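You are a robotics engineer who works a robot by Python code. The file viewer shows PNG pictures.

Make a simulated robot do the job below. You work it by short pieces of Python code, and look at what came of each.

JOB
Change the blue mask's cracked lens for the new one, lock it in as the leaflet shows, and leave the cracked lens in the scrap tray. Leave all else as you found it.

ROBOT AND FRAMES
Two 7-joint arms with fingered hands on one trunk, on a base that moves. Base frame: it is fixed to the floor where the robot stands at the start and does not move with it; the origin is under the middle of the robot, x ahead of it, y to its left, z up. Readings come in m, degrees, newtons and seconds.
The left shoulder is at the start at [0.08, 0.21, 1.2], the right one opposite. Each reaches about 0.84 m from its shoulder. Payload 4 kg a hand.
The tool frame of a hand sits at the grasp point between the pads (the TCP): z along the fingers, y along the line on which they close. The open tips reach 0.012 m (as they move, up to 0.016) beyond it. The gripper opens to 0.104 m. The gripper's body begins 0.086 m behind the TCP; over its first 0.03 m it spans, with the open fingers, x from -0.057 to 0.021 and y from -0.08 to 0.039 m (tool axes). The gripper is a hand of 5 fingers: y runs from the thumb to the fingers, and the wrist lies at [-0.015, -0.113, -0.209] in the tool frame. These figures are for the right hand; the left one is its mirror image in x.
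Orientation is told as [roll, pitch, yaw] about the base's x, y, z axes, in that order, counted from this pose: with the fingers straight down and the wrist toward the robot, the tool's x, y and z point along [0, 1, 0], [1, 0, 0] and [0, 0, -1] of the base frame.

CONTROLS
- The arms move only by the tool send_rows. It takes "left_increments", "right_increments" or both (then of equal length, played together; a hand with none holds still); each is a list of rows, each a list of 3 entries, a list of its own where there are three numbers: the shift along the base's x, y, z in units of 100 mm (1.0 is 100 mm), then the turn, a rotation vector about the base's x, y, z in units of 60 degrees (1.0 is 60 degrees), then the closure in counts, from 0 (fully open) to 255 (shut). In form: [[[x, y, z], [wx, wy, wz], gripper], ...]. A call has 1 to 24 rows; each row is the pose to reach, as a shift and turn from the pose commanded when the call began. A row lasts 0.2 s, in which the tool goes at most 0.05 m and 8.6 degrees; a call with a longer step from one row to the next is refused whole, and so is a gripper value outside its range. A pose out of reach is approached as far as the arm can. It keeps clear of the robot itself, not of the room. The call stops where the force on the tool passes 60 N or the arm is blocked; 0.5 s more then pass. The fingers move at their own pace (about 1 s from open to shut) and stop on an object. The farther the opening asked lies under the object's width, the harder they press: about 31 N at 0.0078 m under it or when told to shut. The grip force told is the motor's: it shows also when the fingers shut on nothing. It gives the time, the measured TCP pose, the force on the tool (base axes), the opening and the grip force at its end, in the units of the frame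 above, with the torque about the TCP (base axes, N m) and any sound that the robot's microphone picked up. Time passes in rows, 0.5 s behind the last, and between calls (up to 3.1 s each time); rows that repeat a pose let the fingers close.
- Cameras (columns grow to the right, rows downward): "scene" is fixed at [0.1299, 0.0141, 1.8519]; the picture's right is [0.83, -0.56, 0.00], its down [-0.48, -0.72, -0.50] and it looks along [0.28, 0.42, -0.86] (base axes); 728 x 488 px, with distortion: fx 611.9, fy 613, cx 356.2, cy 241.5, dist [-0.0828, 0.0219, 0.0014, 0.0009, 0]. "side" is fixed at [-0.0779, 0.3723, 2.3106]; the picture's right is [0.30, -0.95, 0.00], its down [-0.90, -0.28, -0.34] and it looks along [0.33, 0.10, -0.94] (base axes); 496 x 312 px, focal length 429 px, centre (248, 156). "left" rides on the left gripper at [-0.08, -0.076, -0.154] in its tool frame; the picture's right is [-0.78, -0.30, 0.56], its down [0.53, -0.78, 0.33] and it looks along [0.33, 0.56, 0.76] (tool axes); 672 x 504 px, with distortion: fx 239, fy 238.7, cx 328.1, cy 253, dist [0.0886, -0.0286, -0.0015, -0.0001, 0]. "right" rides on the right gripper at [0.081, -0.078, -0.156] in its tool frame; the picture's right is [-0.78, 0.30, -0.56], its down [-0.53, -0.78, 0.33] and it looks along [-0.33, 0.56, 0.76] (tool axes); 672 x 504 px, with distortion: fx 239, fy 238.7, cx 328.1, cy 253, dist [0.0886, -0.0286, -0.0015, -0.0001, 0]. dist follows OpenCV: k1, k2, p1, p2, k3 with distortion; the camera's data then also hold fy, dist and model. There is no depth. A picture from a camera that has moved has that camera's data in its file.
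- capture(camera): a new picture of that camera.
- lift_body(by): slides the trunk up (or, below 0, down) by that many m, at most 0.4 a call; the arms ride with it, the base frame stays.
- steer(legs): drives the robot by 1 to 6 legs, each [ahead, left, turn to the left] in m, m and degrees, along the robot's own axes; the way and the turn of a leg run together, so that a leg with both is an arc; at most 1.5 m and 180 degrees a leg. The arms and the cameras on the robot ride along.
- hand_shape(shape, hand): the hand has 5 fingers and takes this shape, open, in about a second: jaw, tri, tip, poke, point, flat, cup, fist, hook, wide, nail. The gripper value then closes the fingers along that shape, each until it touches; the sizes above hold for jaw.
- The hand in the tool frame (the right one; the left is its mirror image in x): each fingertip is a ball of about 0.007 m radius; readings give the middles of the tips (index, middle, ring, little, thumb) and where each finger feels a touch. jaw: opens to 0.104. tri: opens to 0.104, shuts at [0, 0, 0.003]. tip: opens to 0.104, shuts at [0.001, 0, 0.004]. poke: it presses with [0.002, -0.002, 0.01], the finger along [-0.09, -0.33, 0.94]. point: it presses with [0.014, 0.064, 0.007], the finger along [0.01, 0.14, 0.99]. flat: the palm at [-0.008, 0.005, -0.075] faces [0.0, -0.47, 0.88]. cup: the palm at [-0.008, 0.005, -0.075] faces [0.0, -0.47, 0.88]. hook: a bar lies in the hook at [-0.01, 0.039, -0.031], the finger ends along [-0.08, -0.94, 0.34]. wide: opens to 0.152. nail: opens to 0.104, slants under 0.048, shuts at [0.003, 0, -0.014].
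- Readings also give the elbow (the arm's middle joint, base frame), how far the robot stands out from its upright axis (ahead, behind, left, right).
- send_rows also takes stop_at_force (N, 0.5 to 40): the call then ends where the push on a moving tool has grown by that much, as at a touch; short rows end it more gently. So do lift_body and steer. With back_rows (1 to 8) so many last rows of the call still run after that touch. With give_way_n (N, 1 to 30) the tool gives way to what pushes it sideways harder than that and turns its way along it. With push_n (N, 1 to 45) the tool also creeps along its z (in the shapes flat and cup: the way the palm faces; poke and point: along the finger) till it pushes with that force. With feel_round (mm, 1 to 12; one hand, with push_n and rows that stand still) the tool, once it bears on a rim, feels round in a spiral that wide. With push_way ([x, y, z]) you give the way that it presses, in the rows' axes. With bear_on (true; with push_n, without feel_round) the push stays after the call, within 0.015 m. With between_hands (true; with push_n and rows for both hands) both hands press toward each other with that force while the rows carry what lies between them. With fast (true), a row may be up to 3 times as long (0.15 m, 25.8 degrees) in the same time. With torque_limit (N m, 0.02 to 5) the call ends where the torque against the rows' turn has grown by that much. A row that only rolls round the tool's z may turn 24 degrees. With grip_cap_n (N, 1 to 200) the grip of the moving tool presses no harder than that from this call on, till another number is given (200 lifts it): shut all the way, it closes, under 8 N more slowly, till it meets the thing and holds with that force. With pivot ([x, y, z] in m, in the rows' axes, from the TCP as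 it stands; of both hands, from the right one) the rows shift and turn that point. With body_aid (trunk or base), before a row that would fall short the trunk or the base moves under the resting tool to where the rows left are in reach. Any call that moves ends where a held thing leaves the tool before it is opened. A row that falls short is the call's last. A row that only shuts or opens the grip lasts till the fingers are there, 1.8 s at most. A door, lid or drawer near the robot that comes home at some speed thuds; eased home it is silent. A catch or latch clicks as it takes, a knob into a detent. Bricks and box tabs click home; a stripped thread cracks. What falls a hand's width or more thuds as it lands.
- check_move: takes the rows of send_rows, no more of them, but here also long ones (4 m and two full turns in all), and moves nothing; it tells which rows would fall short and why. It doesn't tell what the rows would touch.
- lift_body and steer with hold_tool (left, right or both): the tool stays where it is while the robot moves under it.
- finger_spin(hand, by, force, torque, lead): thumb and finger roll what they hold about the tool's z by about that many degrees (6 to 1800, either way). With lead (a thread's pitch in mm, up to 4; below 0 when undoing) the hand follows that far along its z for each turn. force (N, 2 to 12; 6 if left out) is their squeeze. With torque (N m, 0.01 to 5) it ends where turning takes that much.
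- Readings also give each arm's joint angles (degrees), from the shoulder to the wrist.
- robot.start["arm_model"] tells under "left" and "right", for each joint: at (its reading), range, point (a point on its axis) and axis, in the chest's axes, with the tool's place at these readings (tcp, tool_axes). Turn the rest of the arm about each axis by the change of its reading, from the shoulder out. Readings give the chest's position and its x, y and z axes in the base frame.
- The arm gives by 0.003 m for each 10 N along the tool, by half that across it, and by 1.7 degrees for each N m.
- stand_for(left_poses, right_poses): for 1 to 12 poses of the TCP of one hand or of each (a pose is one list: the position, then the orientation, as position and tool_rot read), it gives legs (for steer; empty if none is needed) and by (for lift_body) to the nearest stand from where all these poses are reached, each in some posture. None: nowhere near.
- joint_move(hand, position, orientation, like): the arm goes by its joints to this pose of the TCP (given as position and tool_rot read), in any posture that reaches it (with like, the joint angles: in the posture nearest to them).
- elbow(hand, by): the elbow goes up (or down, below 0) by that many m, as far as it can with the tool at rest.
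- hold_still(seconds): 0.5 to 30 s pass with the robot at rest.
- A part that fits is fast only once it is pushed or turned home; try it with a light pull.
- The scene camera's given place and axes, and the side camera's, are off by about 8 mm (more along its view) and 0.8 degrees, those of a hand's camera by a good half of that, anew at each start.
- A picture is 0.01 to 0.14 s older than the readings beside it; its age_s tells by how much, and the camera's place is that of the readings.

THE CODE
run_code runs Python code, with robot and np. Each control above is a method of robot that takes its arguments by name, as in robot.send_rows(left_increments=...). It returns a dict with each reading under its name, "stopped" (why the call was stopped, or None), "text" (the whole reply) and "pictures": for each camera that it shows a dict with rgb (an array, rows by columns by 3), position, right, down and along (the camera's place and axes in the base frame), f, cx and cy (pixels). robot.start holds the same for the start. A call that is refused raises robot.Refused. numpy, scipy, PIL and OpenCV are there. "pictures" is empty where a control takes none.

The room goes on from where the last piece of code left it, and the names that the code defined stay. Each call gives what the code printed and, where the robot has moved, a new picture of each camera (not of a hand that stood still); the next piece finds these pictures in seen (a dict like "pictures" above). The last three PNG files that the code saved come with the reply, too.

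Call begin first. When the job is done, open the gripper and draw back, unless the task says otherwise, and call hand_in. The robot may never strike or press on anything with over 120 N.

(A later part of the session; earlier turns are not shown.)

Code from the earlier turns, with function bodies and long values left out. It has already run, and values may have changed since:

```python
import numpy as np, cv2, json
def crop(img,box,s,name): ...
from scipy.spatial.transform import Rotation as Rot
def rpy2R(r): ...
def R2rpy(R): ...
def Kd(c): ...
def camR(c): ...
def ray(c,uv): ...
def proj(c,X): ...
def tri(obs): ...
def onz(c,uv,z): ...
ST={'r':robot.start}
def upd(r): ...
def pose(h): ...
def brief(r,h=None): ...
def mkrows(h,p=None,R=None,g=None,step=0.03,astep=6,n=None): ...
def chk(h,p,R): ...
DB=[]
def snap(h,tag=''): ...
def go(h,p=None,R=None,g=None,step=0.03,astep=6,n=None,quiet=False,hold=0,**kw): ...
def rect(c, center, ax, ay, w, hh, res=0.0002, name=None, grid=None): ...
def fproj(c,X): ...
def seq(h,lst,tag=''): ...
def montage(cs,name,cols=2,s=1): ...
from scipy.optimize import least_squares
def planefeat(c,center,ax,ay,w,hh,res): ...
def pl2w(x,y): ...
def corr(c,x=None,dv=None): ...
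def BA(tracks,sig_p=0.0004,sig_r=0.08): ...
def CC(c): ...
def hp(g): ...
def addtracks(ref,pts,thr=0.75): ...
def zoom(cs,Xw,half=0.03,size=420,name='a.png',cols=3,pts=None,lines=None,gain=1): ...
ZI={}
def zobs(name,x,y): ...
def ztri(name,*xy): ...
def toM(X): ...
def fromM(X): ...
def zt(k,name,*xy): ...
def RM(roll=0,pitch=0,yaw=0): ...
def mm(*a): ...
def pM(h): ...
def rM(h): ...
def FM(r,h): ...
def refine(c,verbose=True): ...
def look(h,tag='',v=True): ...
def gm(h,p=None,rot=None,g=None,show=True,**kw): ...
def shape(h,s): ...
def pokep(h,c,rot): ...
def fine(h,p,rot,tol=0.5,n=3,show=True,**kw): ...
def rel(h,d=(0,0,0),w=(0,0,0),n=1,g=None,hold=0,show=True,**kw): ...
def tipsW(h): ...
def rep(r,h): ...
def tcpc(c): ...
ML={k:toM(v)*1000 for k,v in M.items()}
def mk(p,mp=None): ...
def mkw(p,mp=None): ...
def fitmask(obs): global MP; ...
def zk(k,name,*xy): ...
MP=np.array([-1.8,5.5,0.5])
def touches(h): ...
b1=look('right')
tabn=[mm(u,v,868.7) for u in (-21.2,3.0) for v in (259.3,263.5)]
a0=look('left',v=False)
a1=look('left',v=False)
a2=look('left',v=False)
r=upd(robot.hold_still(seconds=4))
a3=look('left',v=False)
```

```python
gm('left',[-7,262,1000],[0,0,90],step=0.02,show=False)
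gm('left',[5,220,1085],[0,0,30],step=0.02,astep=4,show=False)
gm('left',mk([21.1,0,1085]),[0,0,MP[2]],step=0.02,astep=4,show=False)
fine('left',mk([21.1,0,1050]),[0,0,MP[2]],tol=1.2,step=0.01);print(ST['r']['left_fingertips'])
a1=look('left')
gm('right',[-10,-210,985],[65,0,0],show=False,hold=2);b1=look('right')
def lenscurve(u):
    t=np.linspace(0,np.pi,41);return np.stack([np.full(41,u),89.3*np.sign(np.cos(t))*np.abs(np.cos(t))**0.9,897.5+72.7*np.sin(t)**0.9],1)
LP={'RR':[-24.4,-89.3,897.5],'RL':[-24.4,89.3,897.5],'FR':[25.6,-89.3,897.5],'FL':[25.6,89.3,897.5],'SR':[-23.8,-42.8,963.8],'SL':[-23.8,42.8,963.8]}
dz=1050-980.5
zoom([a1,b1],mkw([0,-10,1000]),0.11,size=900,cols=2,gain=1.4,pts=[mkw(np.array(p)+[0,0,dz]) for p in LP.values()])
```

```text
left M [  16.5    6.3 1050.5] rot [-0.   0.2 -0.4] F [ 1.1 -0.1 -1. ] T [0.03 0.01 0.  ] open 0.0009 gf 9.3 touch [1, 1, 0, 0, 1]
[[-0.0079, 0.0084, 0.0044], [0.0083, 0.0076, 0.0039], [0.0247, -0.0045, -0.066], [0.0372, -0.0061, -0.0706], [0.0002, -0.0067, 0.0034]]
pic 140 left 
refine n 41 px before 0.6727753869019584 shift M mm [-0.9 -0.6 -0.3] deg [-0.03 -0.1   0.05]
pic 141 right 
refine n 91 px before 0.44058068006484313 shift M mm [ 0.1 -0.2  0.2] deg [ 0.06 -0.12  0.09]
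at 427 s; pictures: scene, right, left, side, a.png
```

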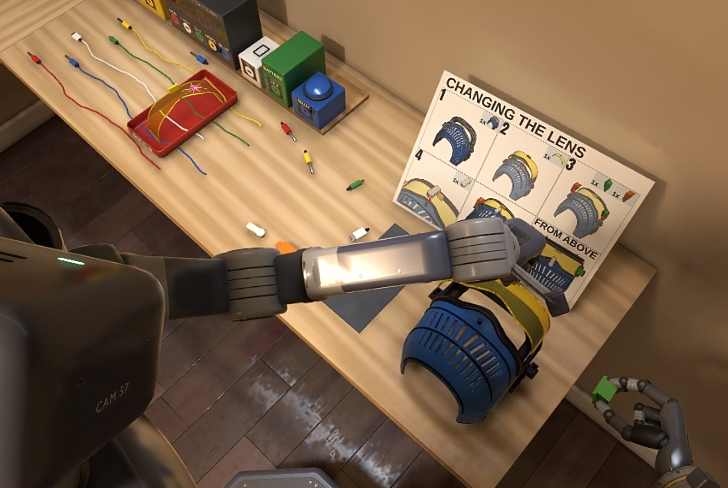

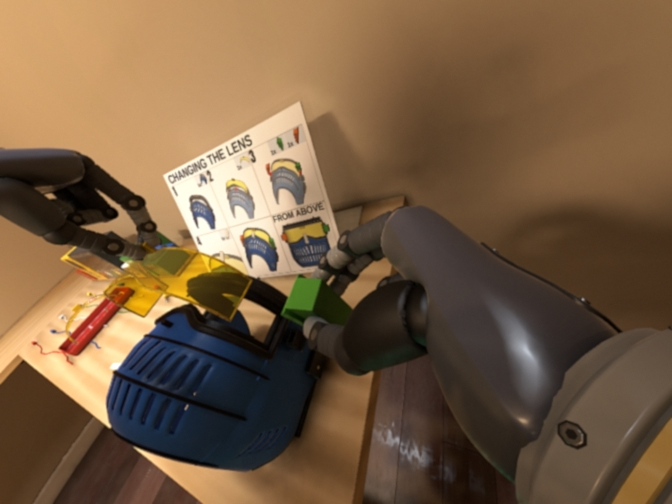

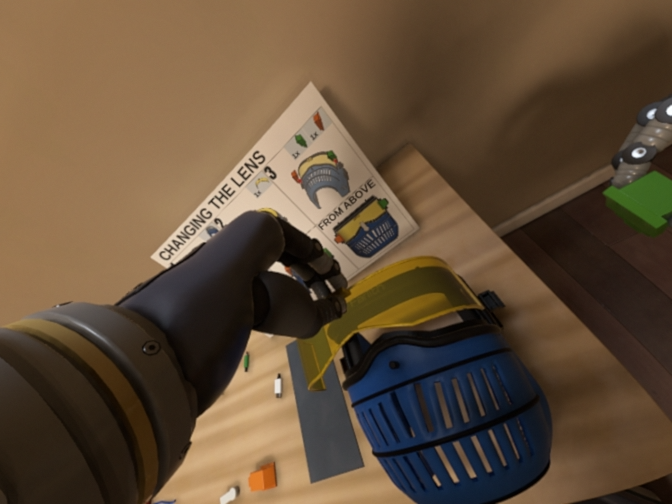

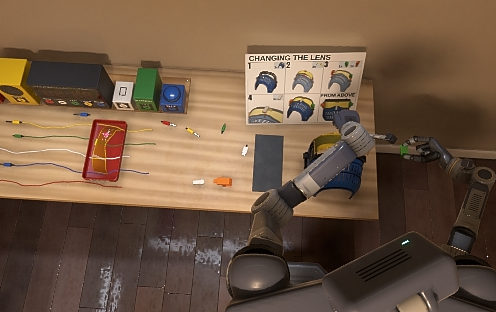

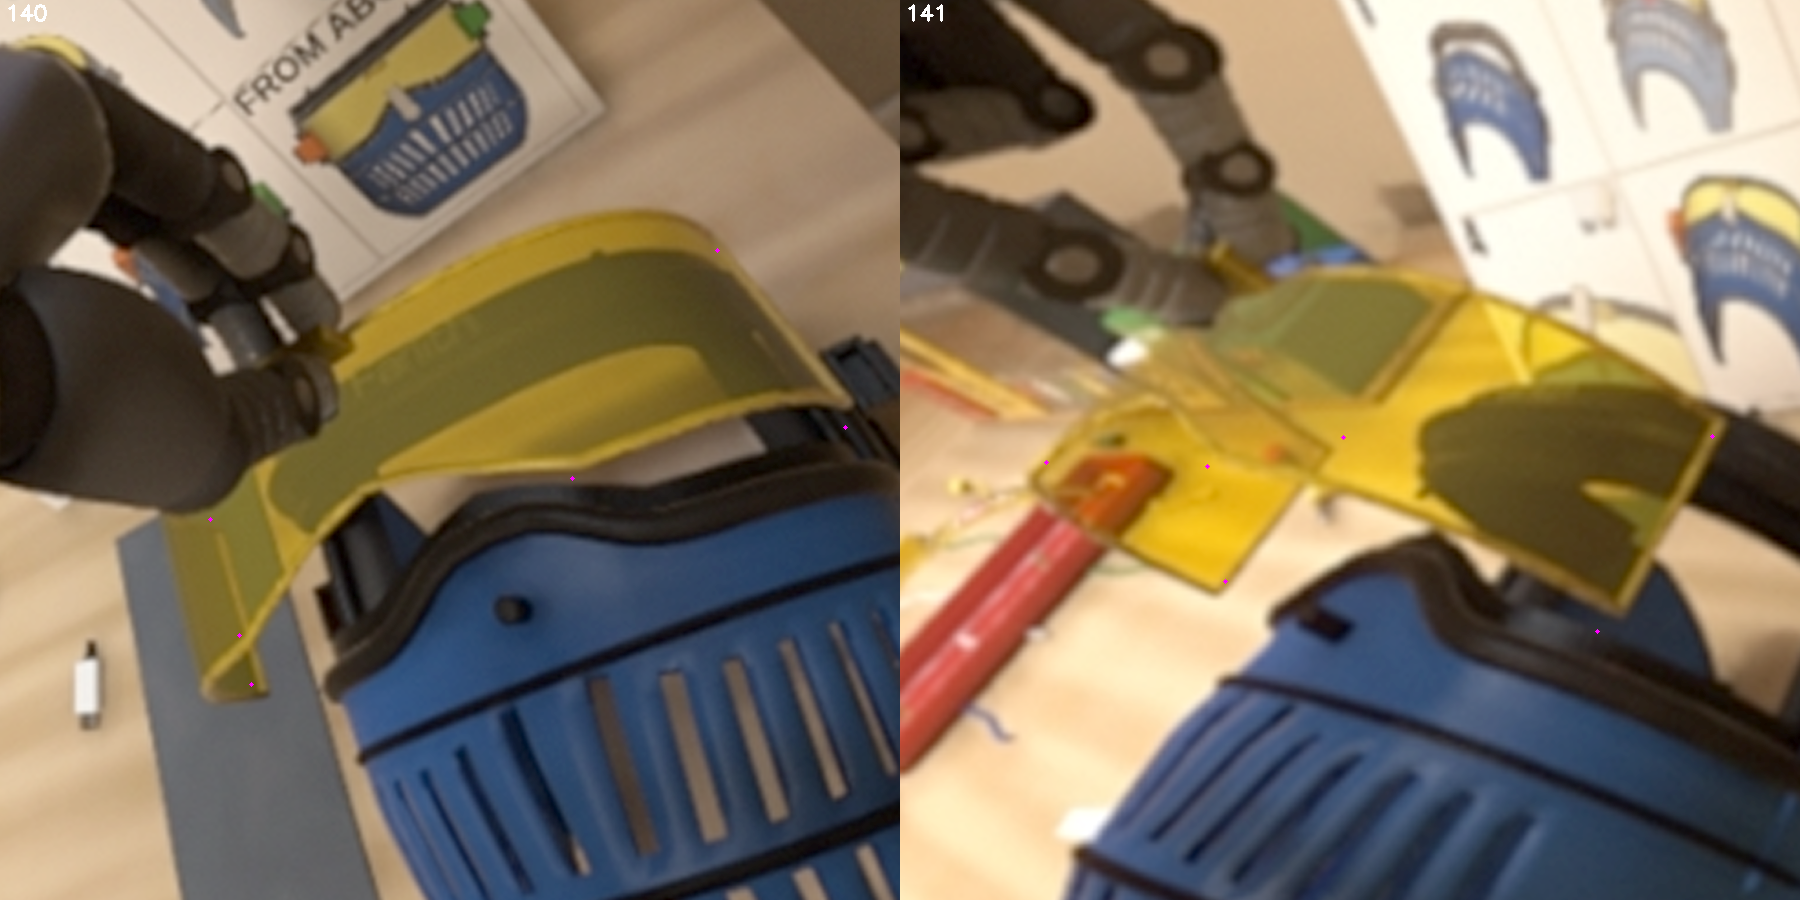

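```python
def fitobj(model,obs,c0,z0=None):
    ob=[(np.array(model[k],float),)+zobs(n,*xy) for k,n,xy in obs]
    c0=np.array(c0,float)
    def T(z,p): return Rot.from_rotvec(z[3:],degrees=True).apply(np.array(p)-c0)+c0+z[:3]
    f=lambda z:np.concatenate([fproj(c,mkw(T(z,p)))[0]-uv for p,c,uv in ob])
    o=least_squares(f,np.zeros(6) if z0 is None else z0,loss='soft_l1',f_scale=0.7)
    sd=np.sqrt(np.diag(np.linalg.pinv(o.jac.T@o.jac)))*0.4
    print('obj offset',o.x.round(2),'sd',sd.round(2),'res',f(o.x).round(1));return o.x,lambda p:T(o.x,p)
cl=[0,0,897.5]
z,T=fitobj(LP,[('RR','a.png',(852,407)),('RL','a.png',(268,692)),('SR','a.png',(578,466)),('FL','a.png',(218,530)),('RR','a.png',(1622,616)),('FR','a.png',(1727,422)),('RL','a.png',(1220,594)),('FL','a.png',(1333,453))],cl,[0,0,dz,0,0,0])
for k in LP: print(k,(T(LP[k])-LP[k]).round(1))
print('tab',(T([21.5,0,977])).round(1))
```

```text
obj offset [-0.2  -2.62 69.1  -0.11 -0.28  2.57] sd [0.23 0.35 0.45 0.23 0.37 0.14] res [-0.5 -0.5 -0.5  1.   2.2 -0.5 -0.   0.  -0.7  0.2 -0.7  0.3  0.6  0.5  1.  -0.7]
RR [ 3.8 -3.6 69.2]
RL [-4.2 -3.8 68.8]
FR [ 3.8 -1.4 69.4]
FL [-4.2 -1.6 69. ]
SR [ 1.4 -3.5 69.1]
SL [-2.4 -3.6 68.9]
tab [  20.9   -1.5 1046.2]
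at 427 s; pictures: none, as the robot has not moved
```

```python
r=rel('left',[0.2,1.6,0],[0,0,-2.6],n=3,hold=1)
r=rel('left',[0,0,-33],n=14,hold=1,stop_at_force=1.8)
a1=look('left');b1=look('right');dz=36
zoom([a1,b1],mkw([0,-15,965]),0.105,size=900,cols=2,gain=1.6,pts=[mkw(np.array(p)+[0,0,dz]) for p in LP.values()])
```

```text
left M [  16.7    6.8 1051. ] rot [ 0.3  0.3 -3.3] F [ 0.2 -0.5 -0.2] T [-0.02 -0.    0.  ] open 0.0013 gf 10.3 touch [1, 1, 0, 0, 1]
left M [  17.2    7.2 1019.2] rot [ 0.3  0.3 -3.3] F [-1.4 -0.5 -0.4] T [-0.   -0.04 -0.03] open 0.0009 gf 10.3 touch [1, 1, 0, 0, 1]
pic 142 left 
refine n 52 px before 0.1405845100703375 shift M mm [-0.5  0.3  0.5] deg [-0.   -0.07  0.09]
pic 143 right 
refine n 91 px before 0.4456592174142148 shift M mm [ 0.2 -0.1  0.1] deg [ 0.06 -0.12  0.09]
at 431 s; pictures: scene, left, side, a.png
```

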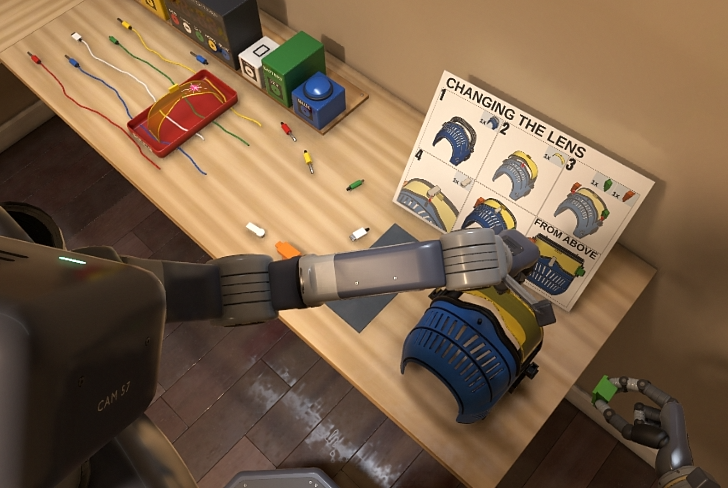

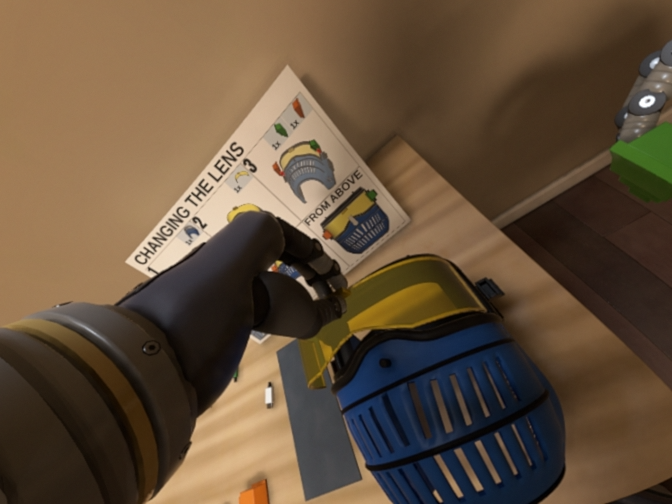

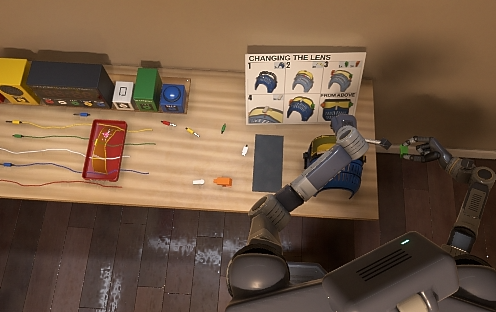

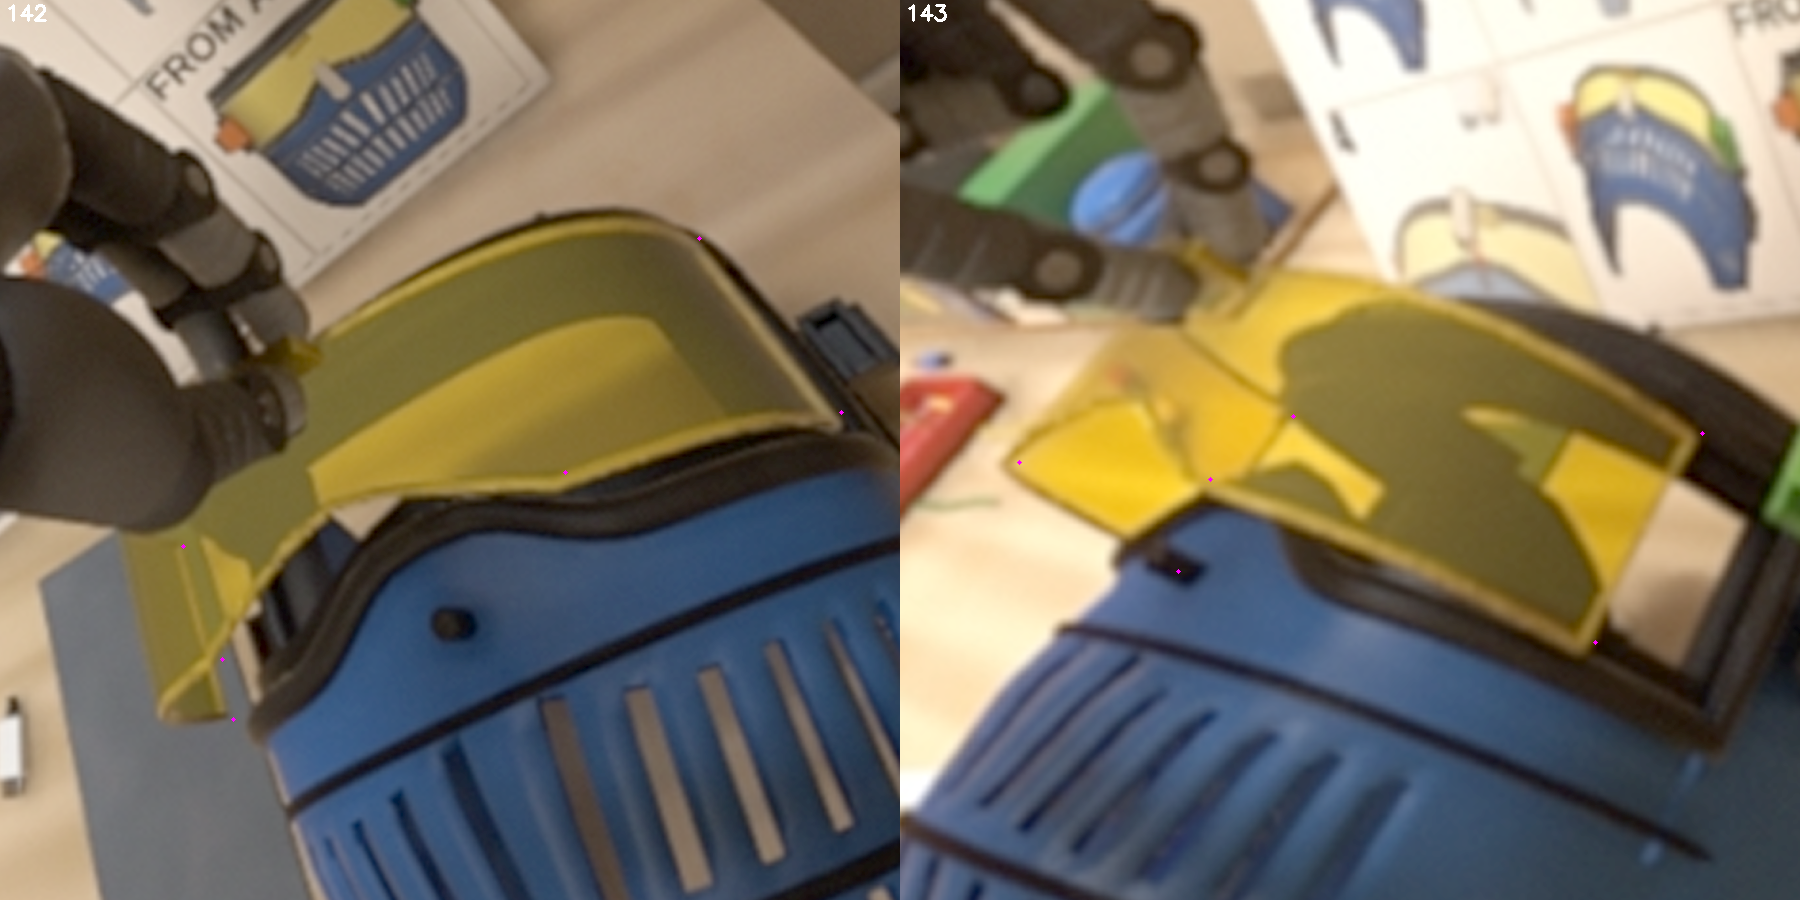

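```python
z,T=fitobj(LP,[('RR','a.png',(838,428)),('RL','a.png',(226,716)),('SR','a.png',(560,490)),('FL','a.png',(181,535)),('RR','a.png',(1586,661)),('FR','a.png',(1696,431)),('SR','a.png',(1208,490)),('FL','a.png',(1293,415))],cl,[0,0,dz,0,0,0])
for k in LP: print(k,(T(LP[k])-LP[k]).round(1))
montage([DB[k]['rgb'][240:410,290:510] for k in (139,140,142)],'b.png',3,2.7)
# where the old lens's corners sat in the frame
ZI['x']=None
old_mp=np.array([-1.8,5.5,0.5])
zoom([75,76,77,78],mkw([0,89,900],old_mp),0.04,size=450,cols=4,gain=1.8,name='c.png',pts=[mkw(LP[k],old_mp) for k in ('RL','FL')])
```

```text
obj offset [-0.18  2.07 34.87  0.05 -0.55 -1.32] sd [0.23 0.25 0.41 0.19 0.27 0.15] res [-0.2  0.1  0.3 -0.2  0.2 -0.3 -0.4  2.2  0.1 -1.3  0.1  2.4 -0.8  0.1  0.7 -0.5]
RR [-2.2  2.7 34.6]
RL [ 1.9  2.6 34.7]
FR [-2.2  1.5 35. ]
FL [ 1.9  1.5 35.2]
SR [-1.8  2.6 34.6]
SL [ 0.2  2.6 34.7]
at 431 s; pictures: b.png, c.png
```

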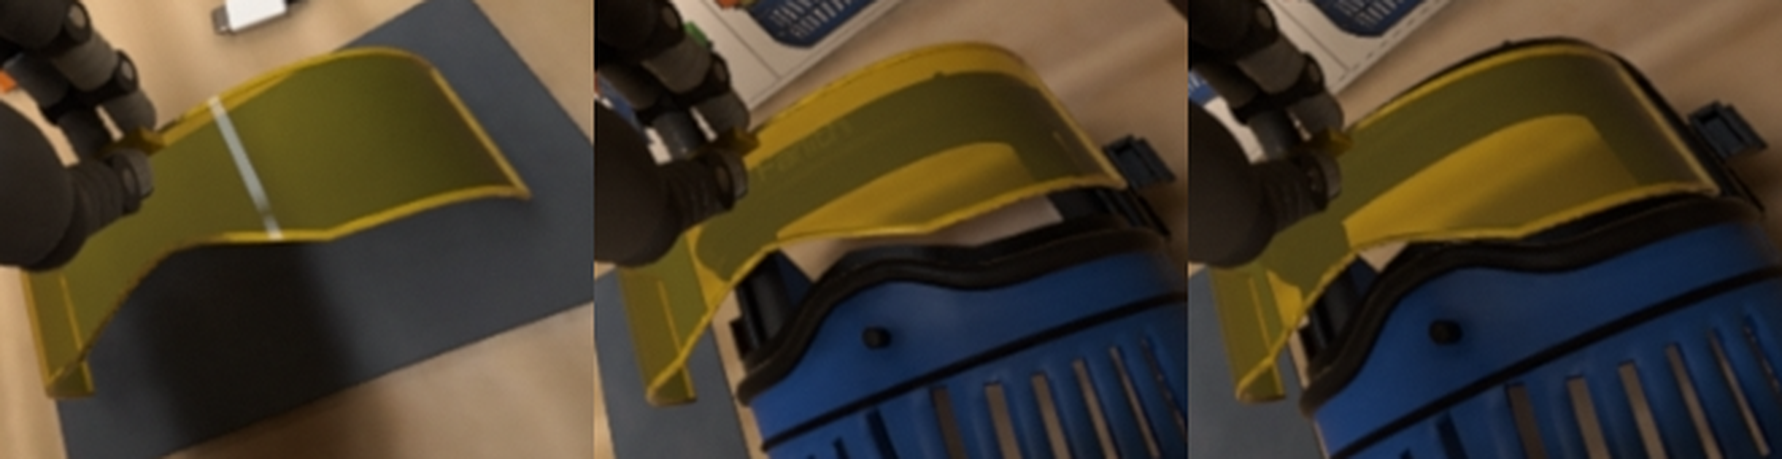

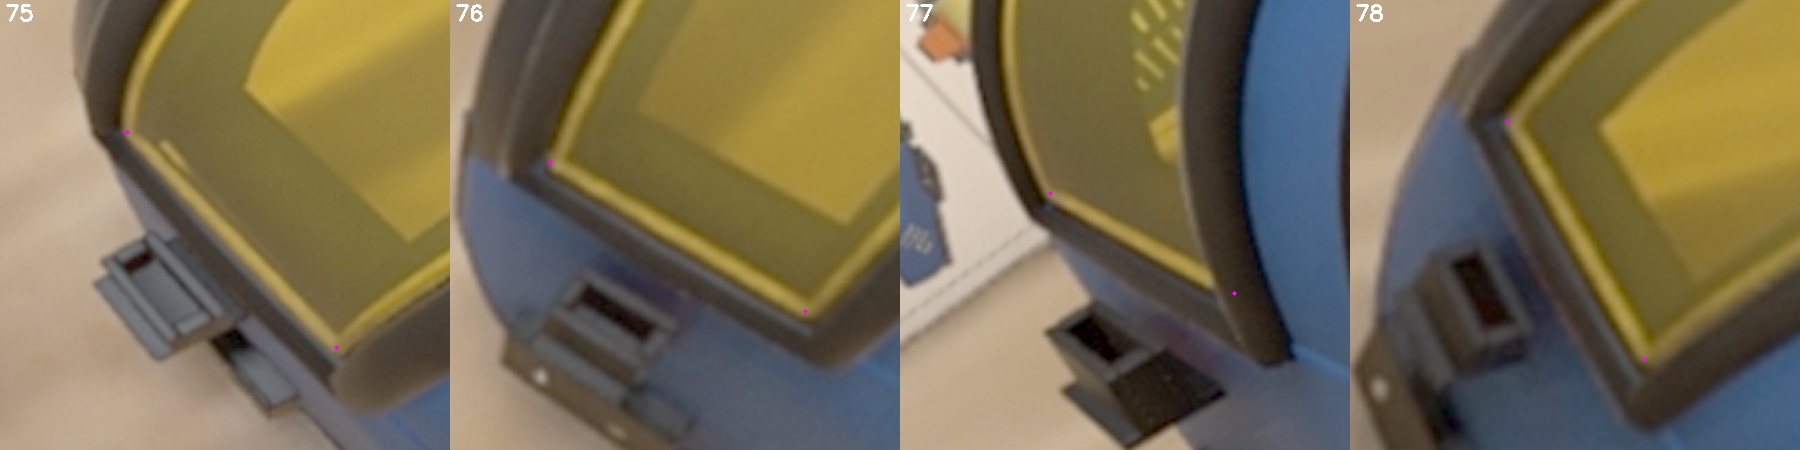

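```python
r=rel('left',[-0.2,-1.6,0],[0,0,1.3],n=2,hold=1)
r=rel('left',[0,0,-16],n=12,hold=2,stop_at_force=2.0)
a1=look('left');b1=look('right');dz=19
zoom([a1,b1],mkw([0,-15,950]),0.105,size=900,cols=2,gain=1.6,pts=[mkw(np.array(p)+[0,0,dz]) for p in LP.values()])
```

```text
left M [  16.8    3.9 1018.8] rot [ 0.1  0.2 -1.9] F [ 0.  -0.6 -0.7] T [0.   0.   0.01] open 0.0009 gf 10.1 touch [1, 1, 0, 0, 1]
left M [  16.3    5.6 1001.8] rot [ 0.1  0.3 -2. ] F [-0.2 -0.3 -0.4] T [-0.04 -0.02  0.01] open 0.0009 gf 9.8 touch [1, 1, 0, 0, 1]
pic 144 left 
refine n 54 px before 0.8281338591472186 shift M mm [-0.9  1.2  0.4] deg [-0.02  0.02 -0.05]
pic 145 right 
refine n 90 px before 0.4736824693913909 shift M mm [ 0.2 -0.2  0.1] deg [ 0.06 -0.12  0.1 ]
at 435 s; pictures: scene, left, side, a.png
```

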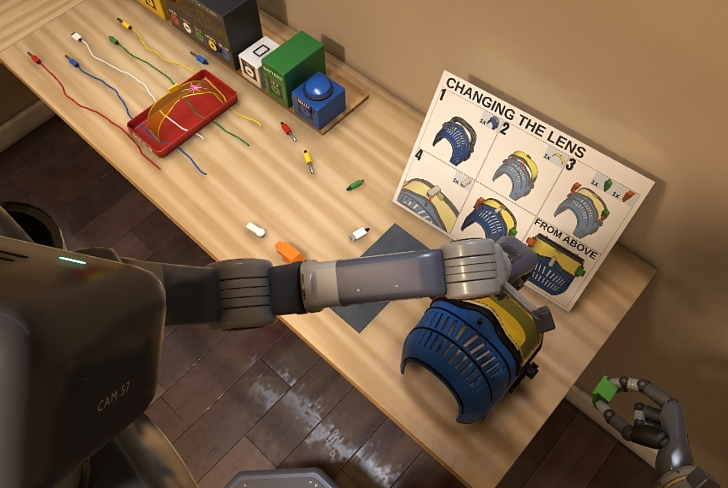

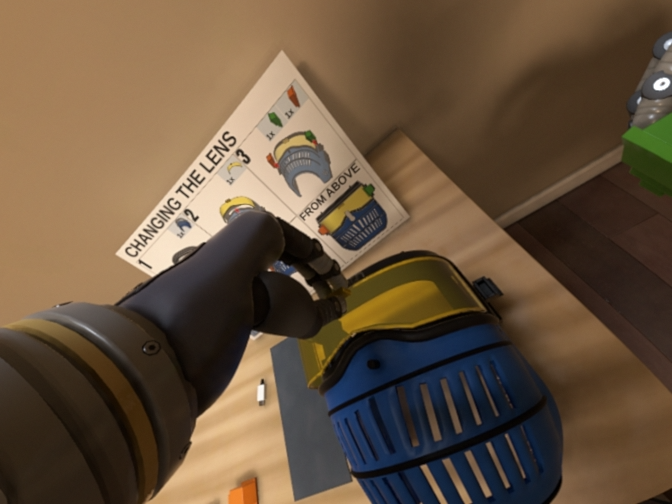

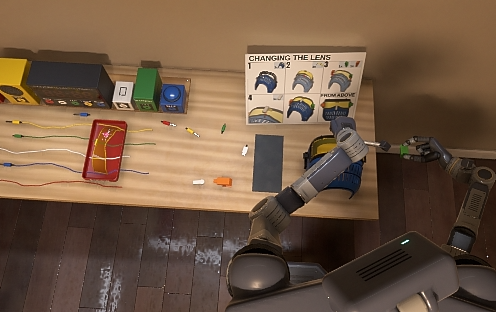

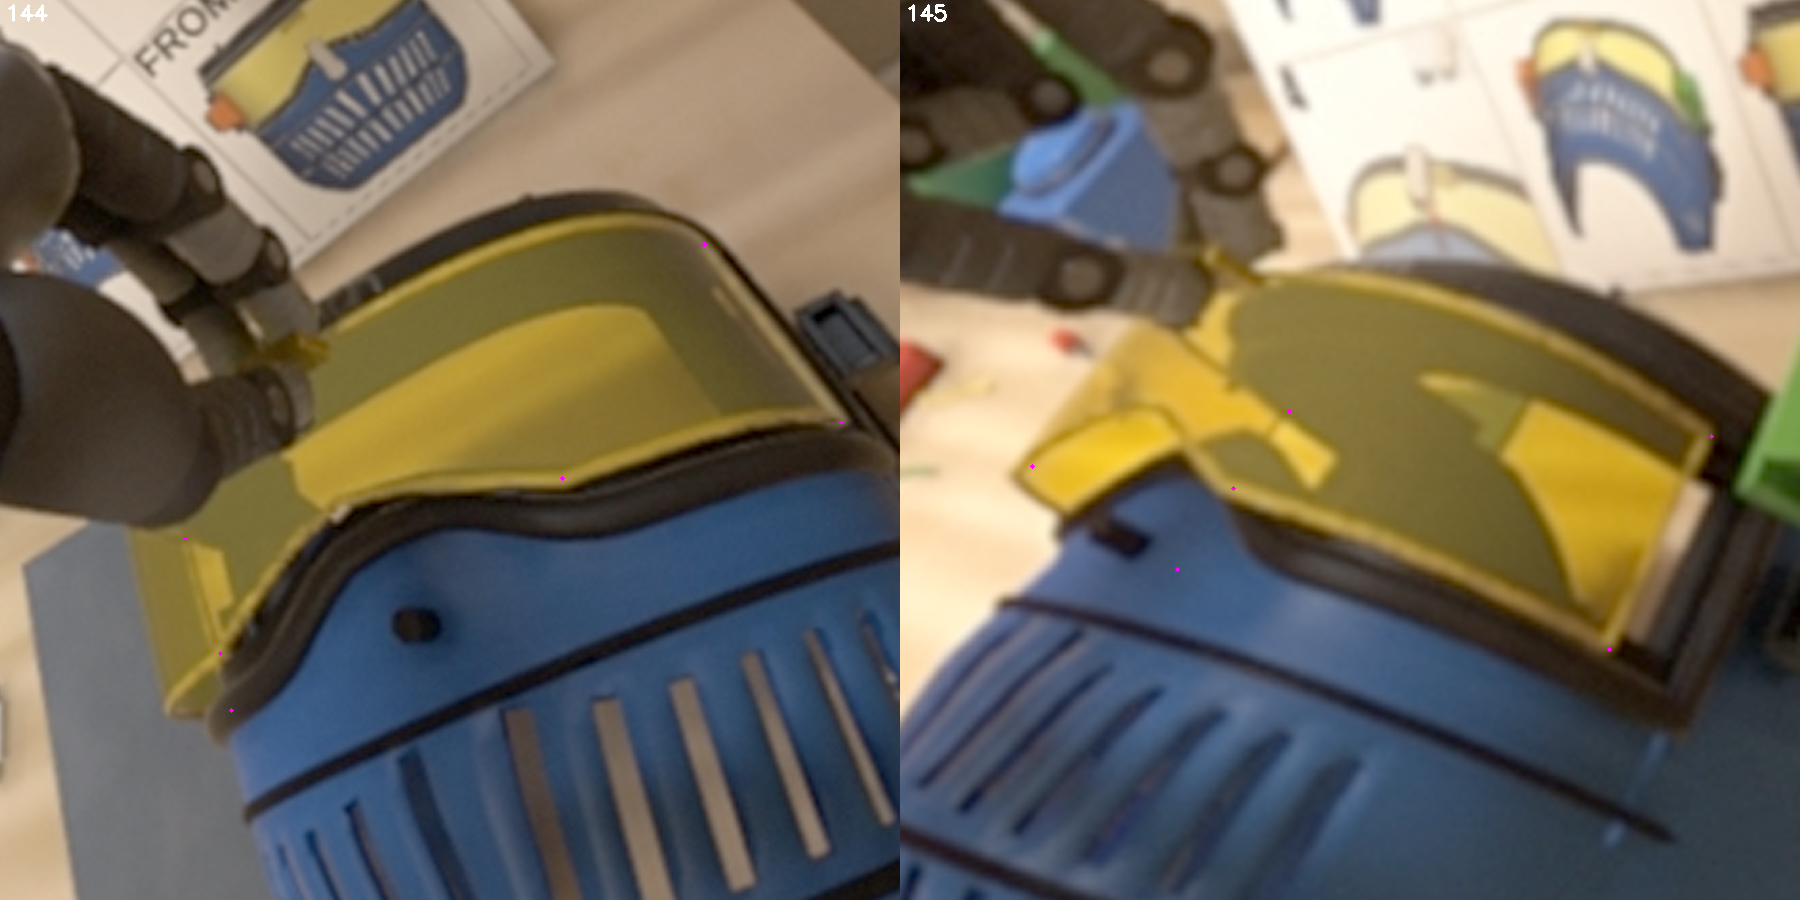

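```python
r=rel('left',[0.5,-0.4,-6],n=6,hold=1,stop_at_force=2.0)
if not r['stopped']: r=rel('left',[0,0,-14],n=20,hold=1,stop_at_force=2.0)
print(touches('left'),(toM(tipsW('left'))*1000).round(1)[[0,1,4]])
a1=look('left');b1=look('right');dz=4
zoom([a1,b1],mkw([0,-15,940]),0.105,size=900,cols=2,gain=1.6,pts=[mkw(np.array(p)+[0,0,dz]) for p in LP.values()])
```

```text
left M [ 16.8   4.6 995.9] rot [ 0.2  0.3 -2. ] F [-0.  -0.2 -0.9] T [-0.01  0.01 -0.02] open 0.0009 gf 9.6 touch [1, 1, 0, 0, 1]
left M [ 15.8   4.6 984.3] rot [ 0.2  0.3 -2. ] F [ 1.  -0.6 -0.7] T [ 0.01 -0.02 -0.01] open 0.0013 gf 10.4 touch [1, 1, 0, 0, 1]
  STOPPED stopped in row 19 (left hand): the force on the tool changed by as much as was asked; the commanded pose now l
[[19.3, -3.8, 980.4], [19.1, 12.7, 980.6], None, None, [15.3, 3.8, 981.1]] [[ 24.4  -3.2 979.8]
 [ 23.8  12.1 981.1]
 [  9.3   3.9 980.9]]
pic 146 left 
refine n 59 px before 0.40667721100642135 shift M mm [-0.7  0.5  0.3] deg [ 0.05  0.   -0.05]
pic 147 right 
refine n 90 px before 0.44397707514611445 shift M mm [ 0.2 -0.2  0.2] deg [ 0.06 -0.13  0.1 ]
at 441 s; pictures: scene, left, side, a.png
```

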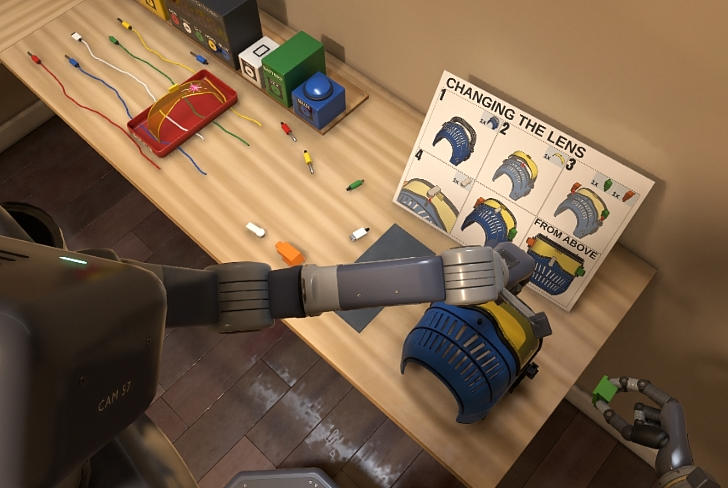

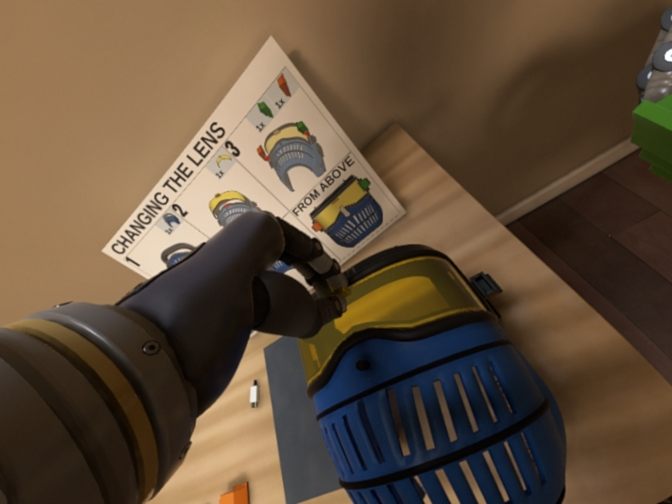

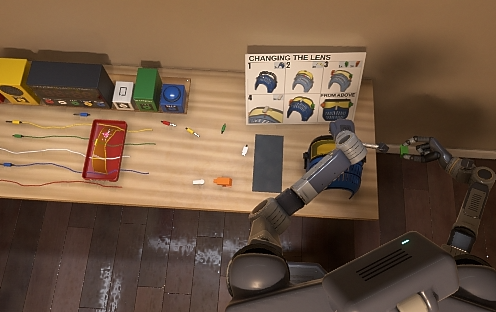

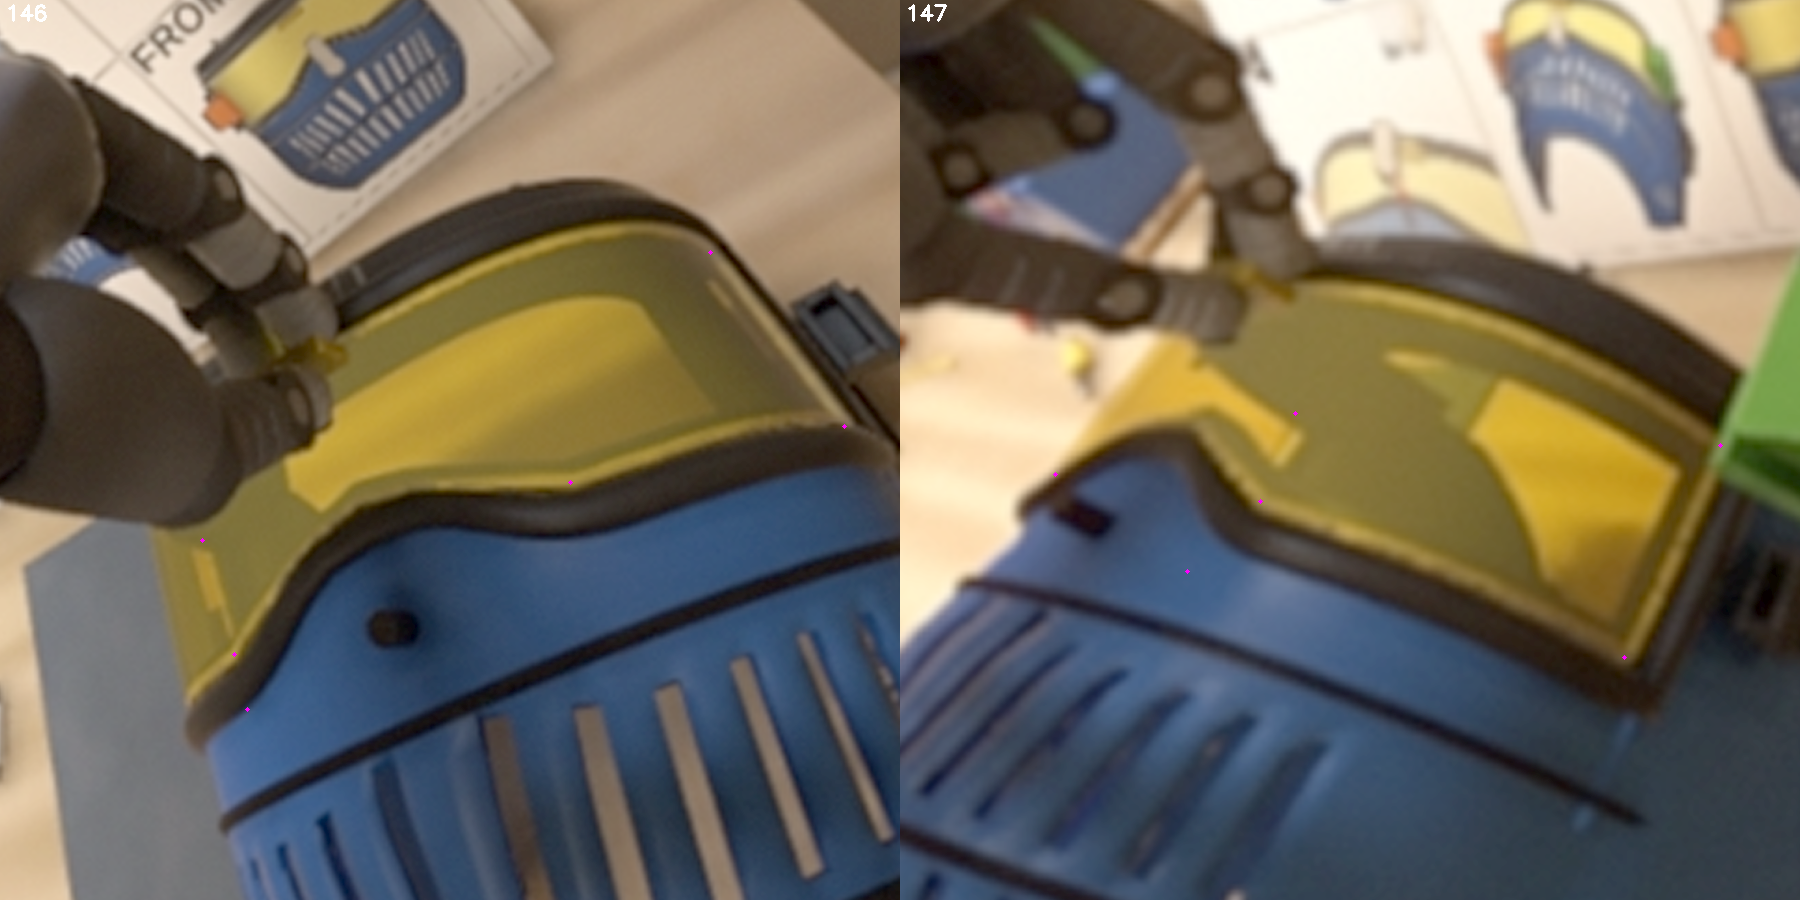

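```python
r=rel('left',[0,0,0.7],hold=1,show=False)
r=rel('left',g=224,hold=4)
r=rel('left',[0,0,22],n=8,hold=1)
a1=look('left');b1=look('right')
gm('left',[30,120,1030],[0,0,-10],show=False)
gm('left',[40,200,930],[-15,10,-25],show=False,hold=2);a2=look('left')
gm('left',[0,180,930],[-40,0,0],show=False,hold=2);a3=look('left')
pts=[mkw(p) for p in LP.values()]+[mkw(ML[k]) for k in ['tLR','tLF','tRR','tRF','peg','sOF','sIF','sOR','sIR']]
zoom([a1,b1],mkw([0,-15,940]),0.105,size=800,cols=2,gain=1.6,pts=pts)
zoom([76,a2,78,a3],mkw([0,89,900]),0.04,size=450,cols=4,gain=1.8,name='c.png',pts=pts)
```

```text
left M [ 16.7   5.2 985.7] rot [ 0.1  0.3 -2. ] F [ 0.3  0.2 -0. ] T [0.01 0.02 0.  ] open 0.0119 gf 0.1 touch None
left M [  15.6    4.4 1008.7] rot [ 0.1  0.3 -2. ] F [1.  0.4 0. ] T [-0.02 -0.    0.  ] open 0.0119 gf 0.1 touch None
pic 148 left 
refine n 54 px before 0.2657281835047525 shift M mm [-0.7 -0.3  0.7] deg [ 0.06 -0.04  0.06]
pic 149 right 
refine n 90 px before 0.4610966021446 shift M mm [ 0.2 -0.1  0.1] deg [ 0.06 -0.12  0.1 ]
pic 150 left 
refine n 60 px before 0.30021777925325804 shift M mm [-0.  -0.1  0.3] deg [ 0.01 -0.    0.04]
pic 151 left 
refine n 73 px before 0.5833476487649624 shift M mm [-0.7 -0.   0.9] deg [-0.03  0.1  -0.01]
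at 451 s; pictures: scene, left, side, a.png, c.png
```

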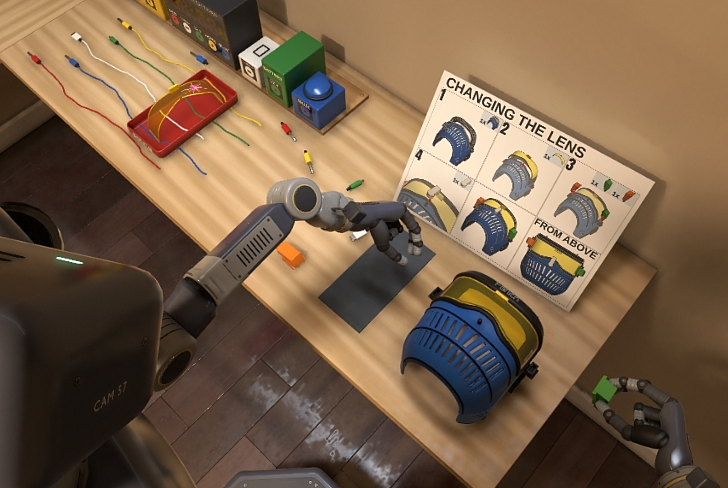

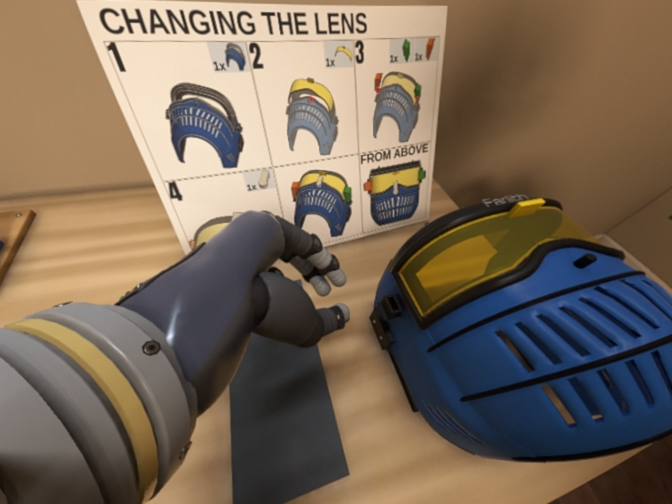

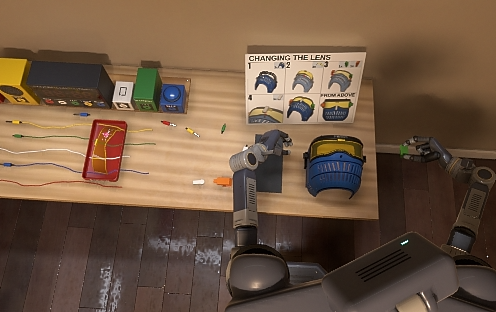

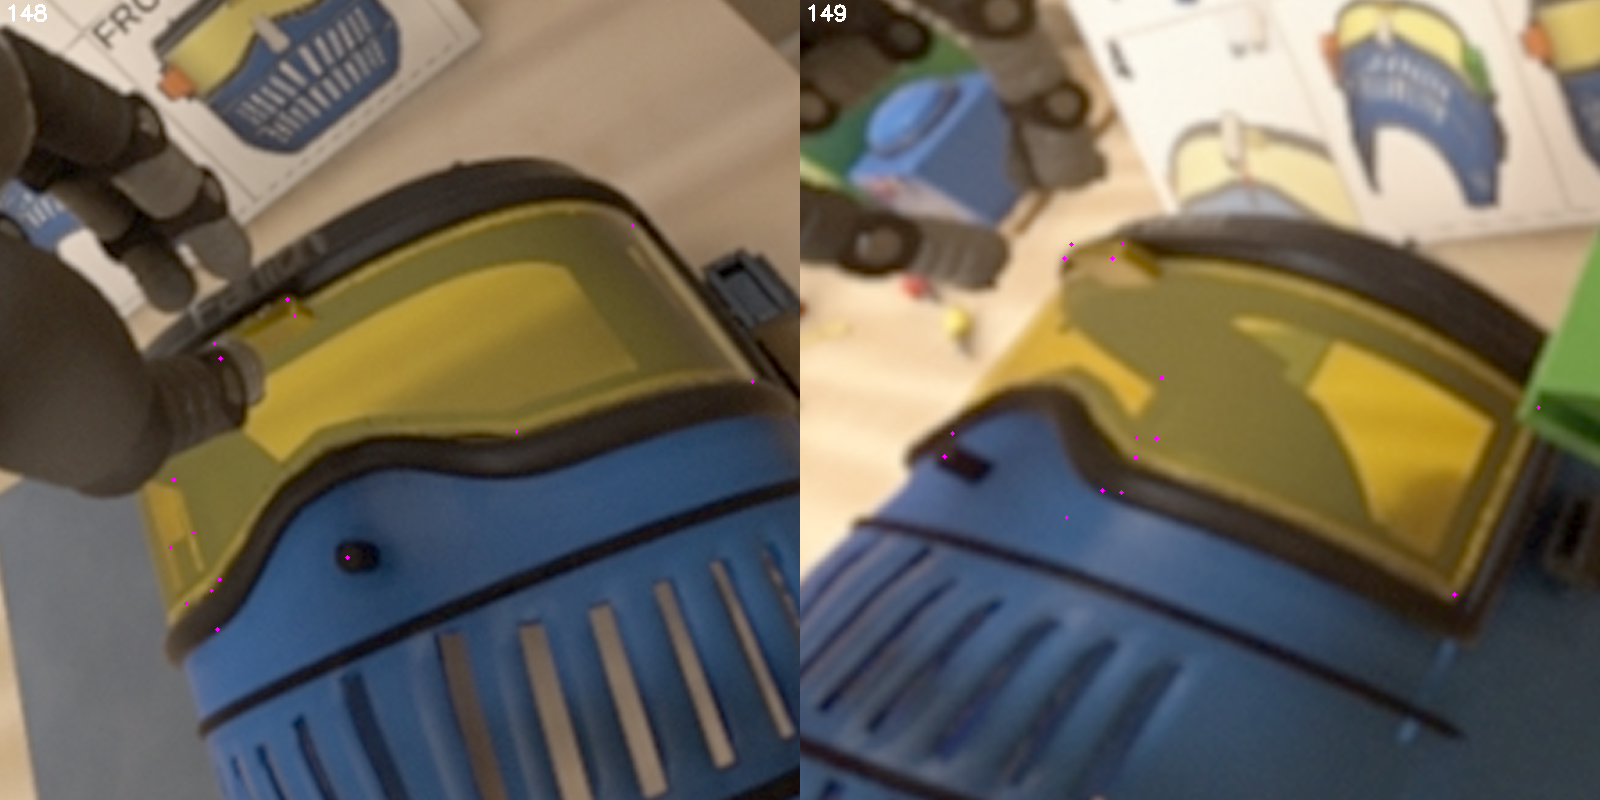

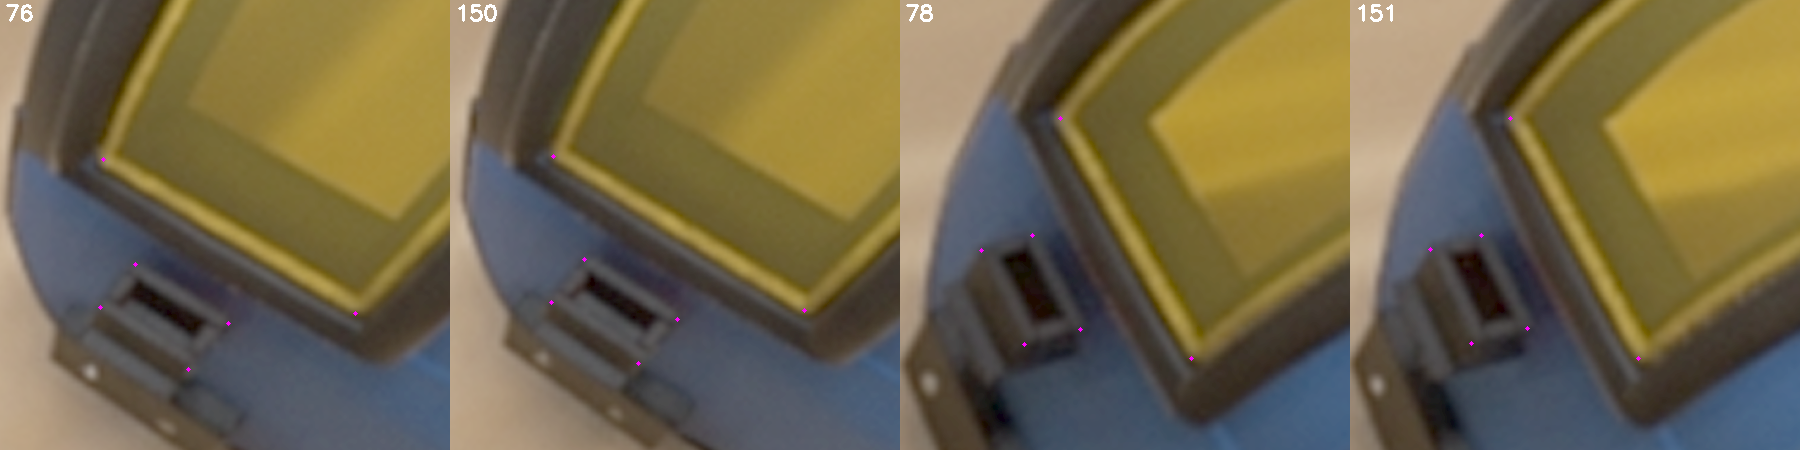

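```python
gm('left',[0,140,1030],[0,0,0],show=False)
gm('right',mk([0,-115,965]),[70,0,MP[2]],show=False,hold=2);b1=look('right')
gm('left',[-10,50,1030],[0,0,-45],show=False,hold=2);a1=look('left')
zoom([148,149,150,151,a1,b1],mkw([21.5,0,980]),0.022,size=450,cols=3,gain=1.5,pts=[mkw(ML[k]) for k in ['tLR','tLF','tRR','tRF']])
zoom([a1,b1],mkw([0,-105,930]),0.06,size=700,cols=2,gain=1.8,name='b.png')
```

```text
pic 152 right 
refine n 82 px before 0.8842209279374552 shift M mm [ 1.5 -0.4  0.5] deg [ 0.12 -0.07  0.12]
pic 153 left 
refine: few 4
at 458 s; pictures: scene, right, left, side, a.png, b.png
```

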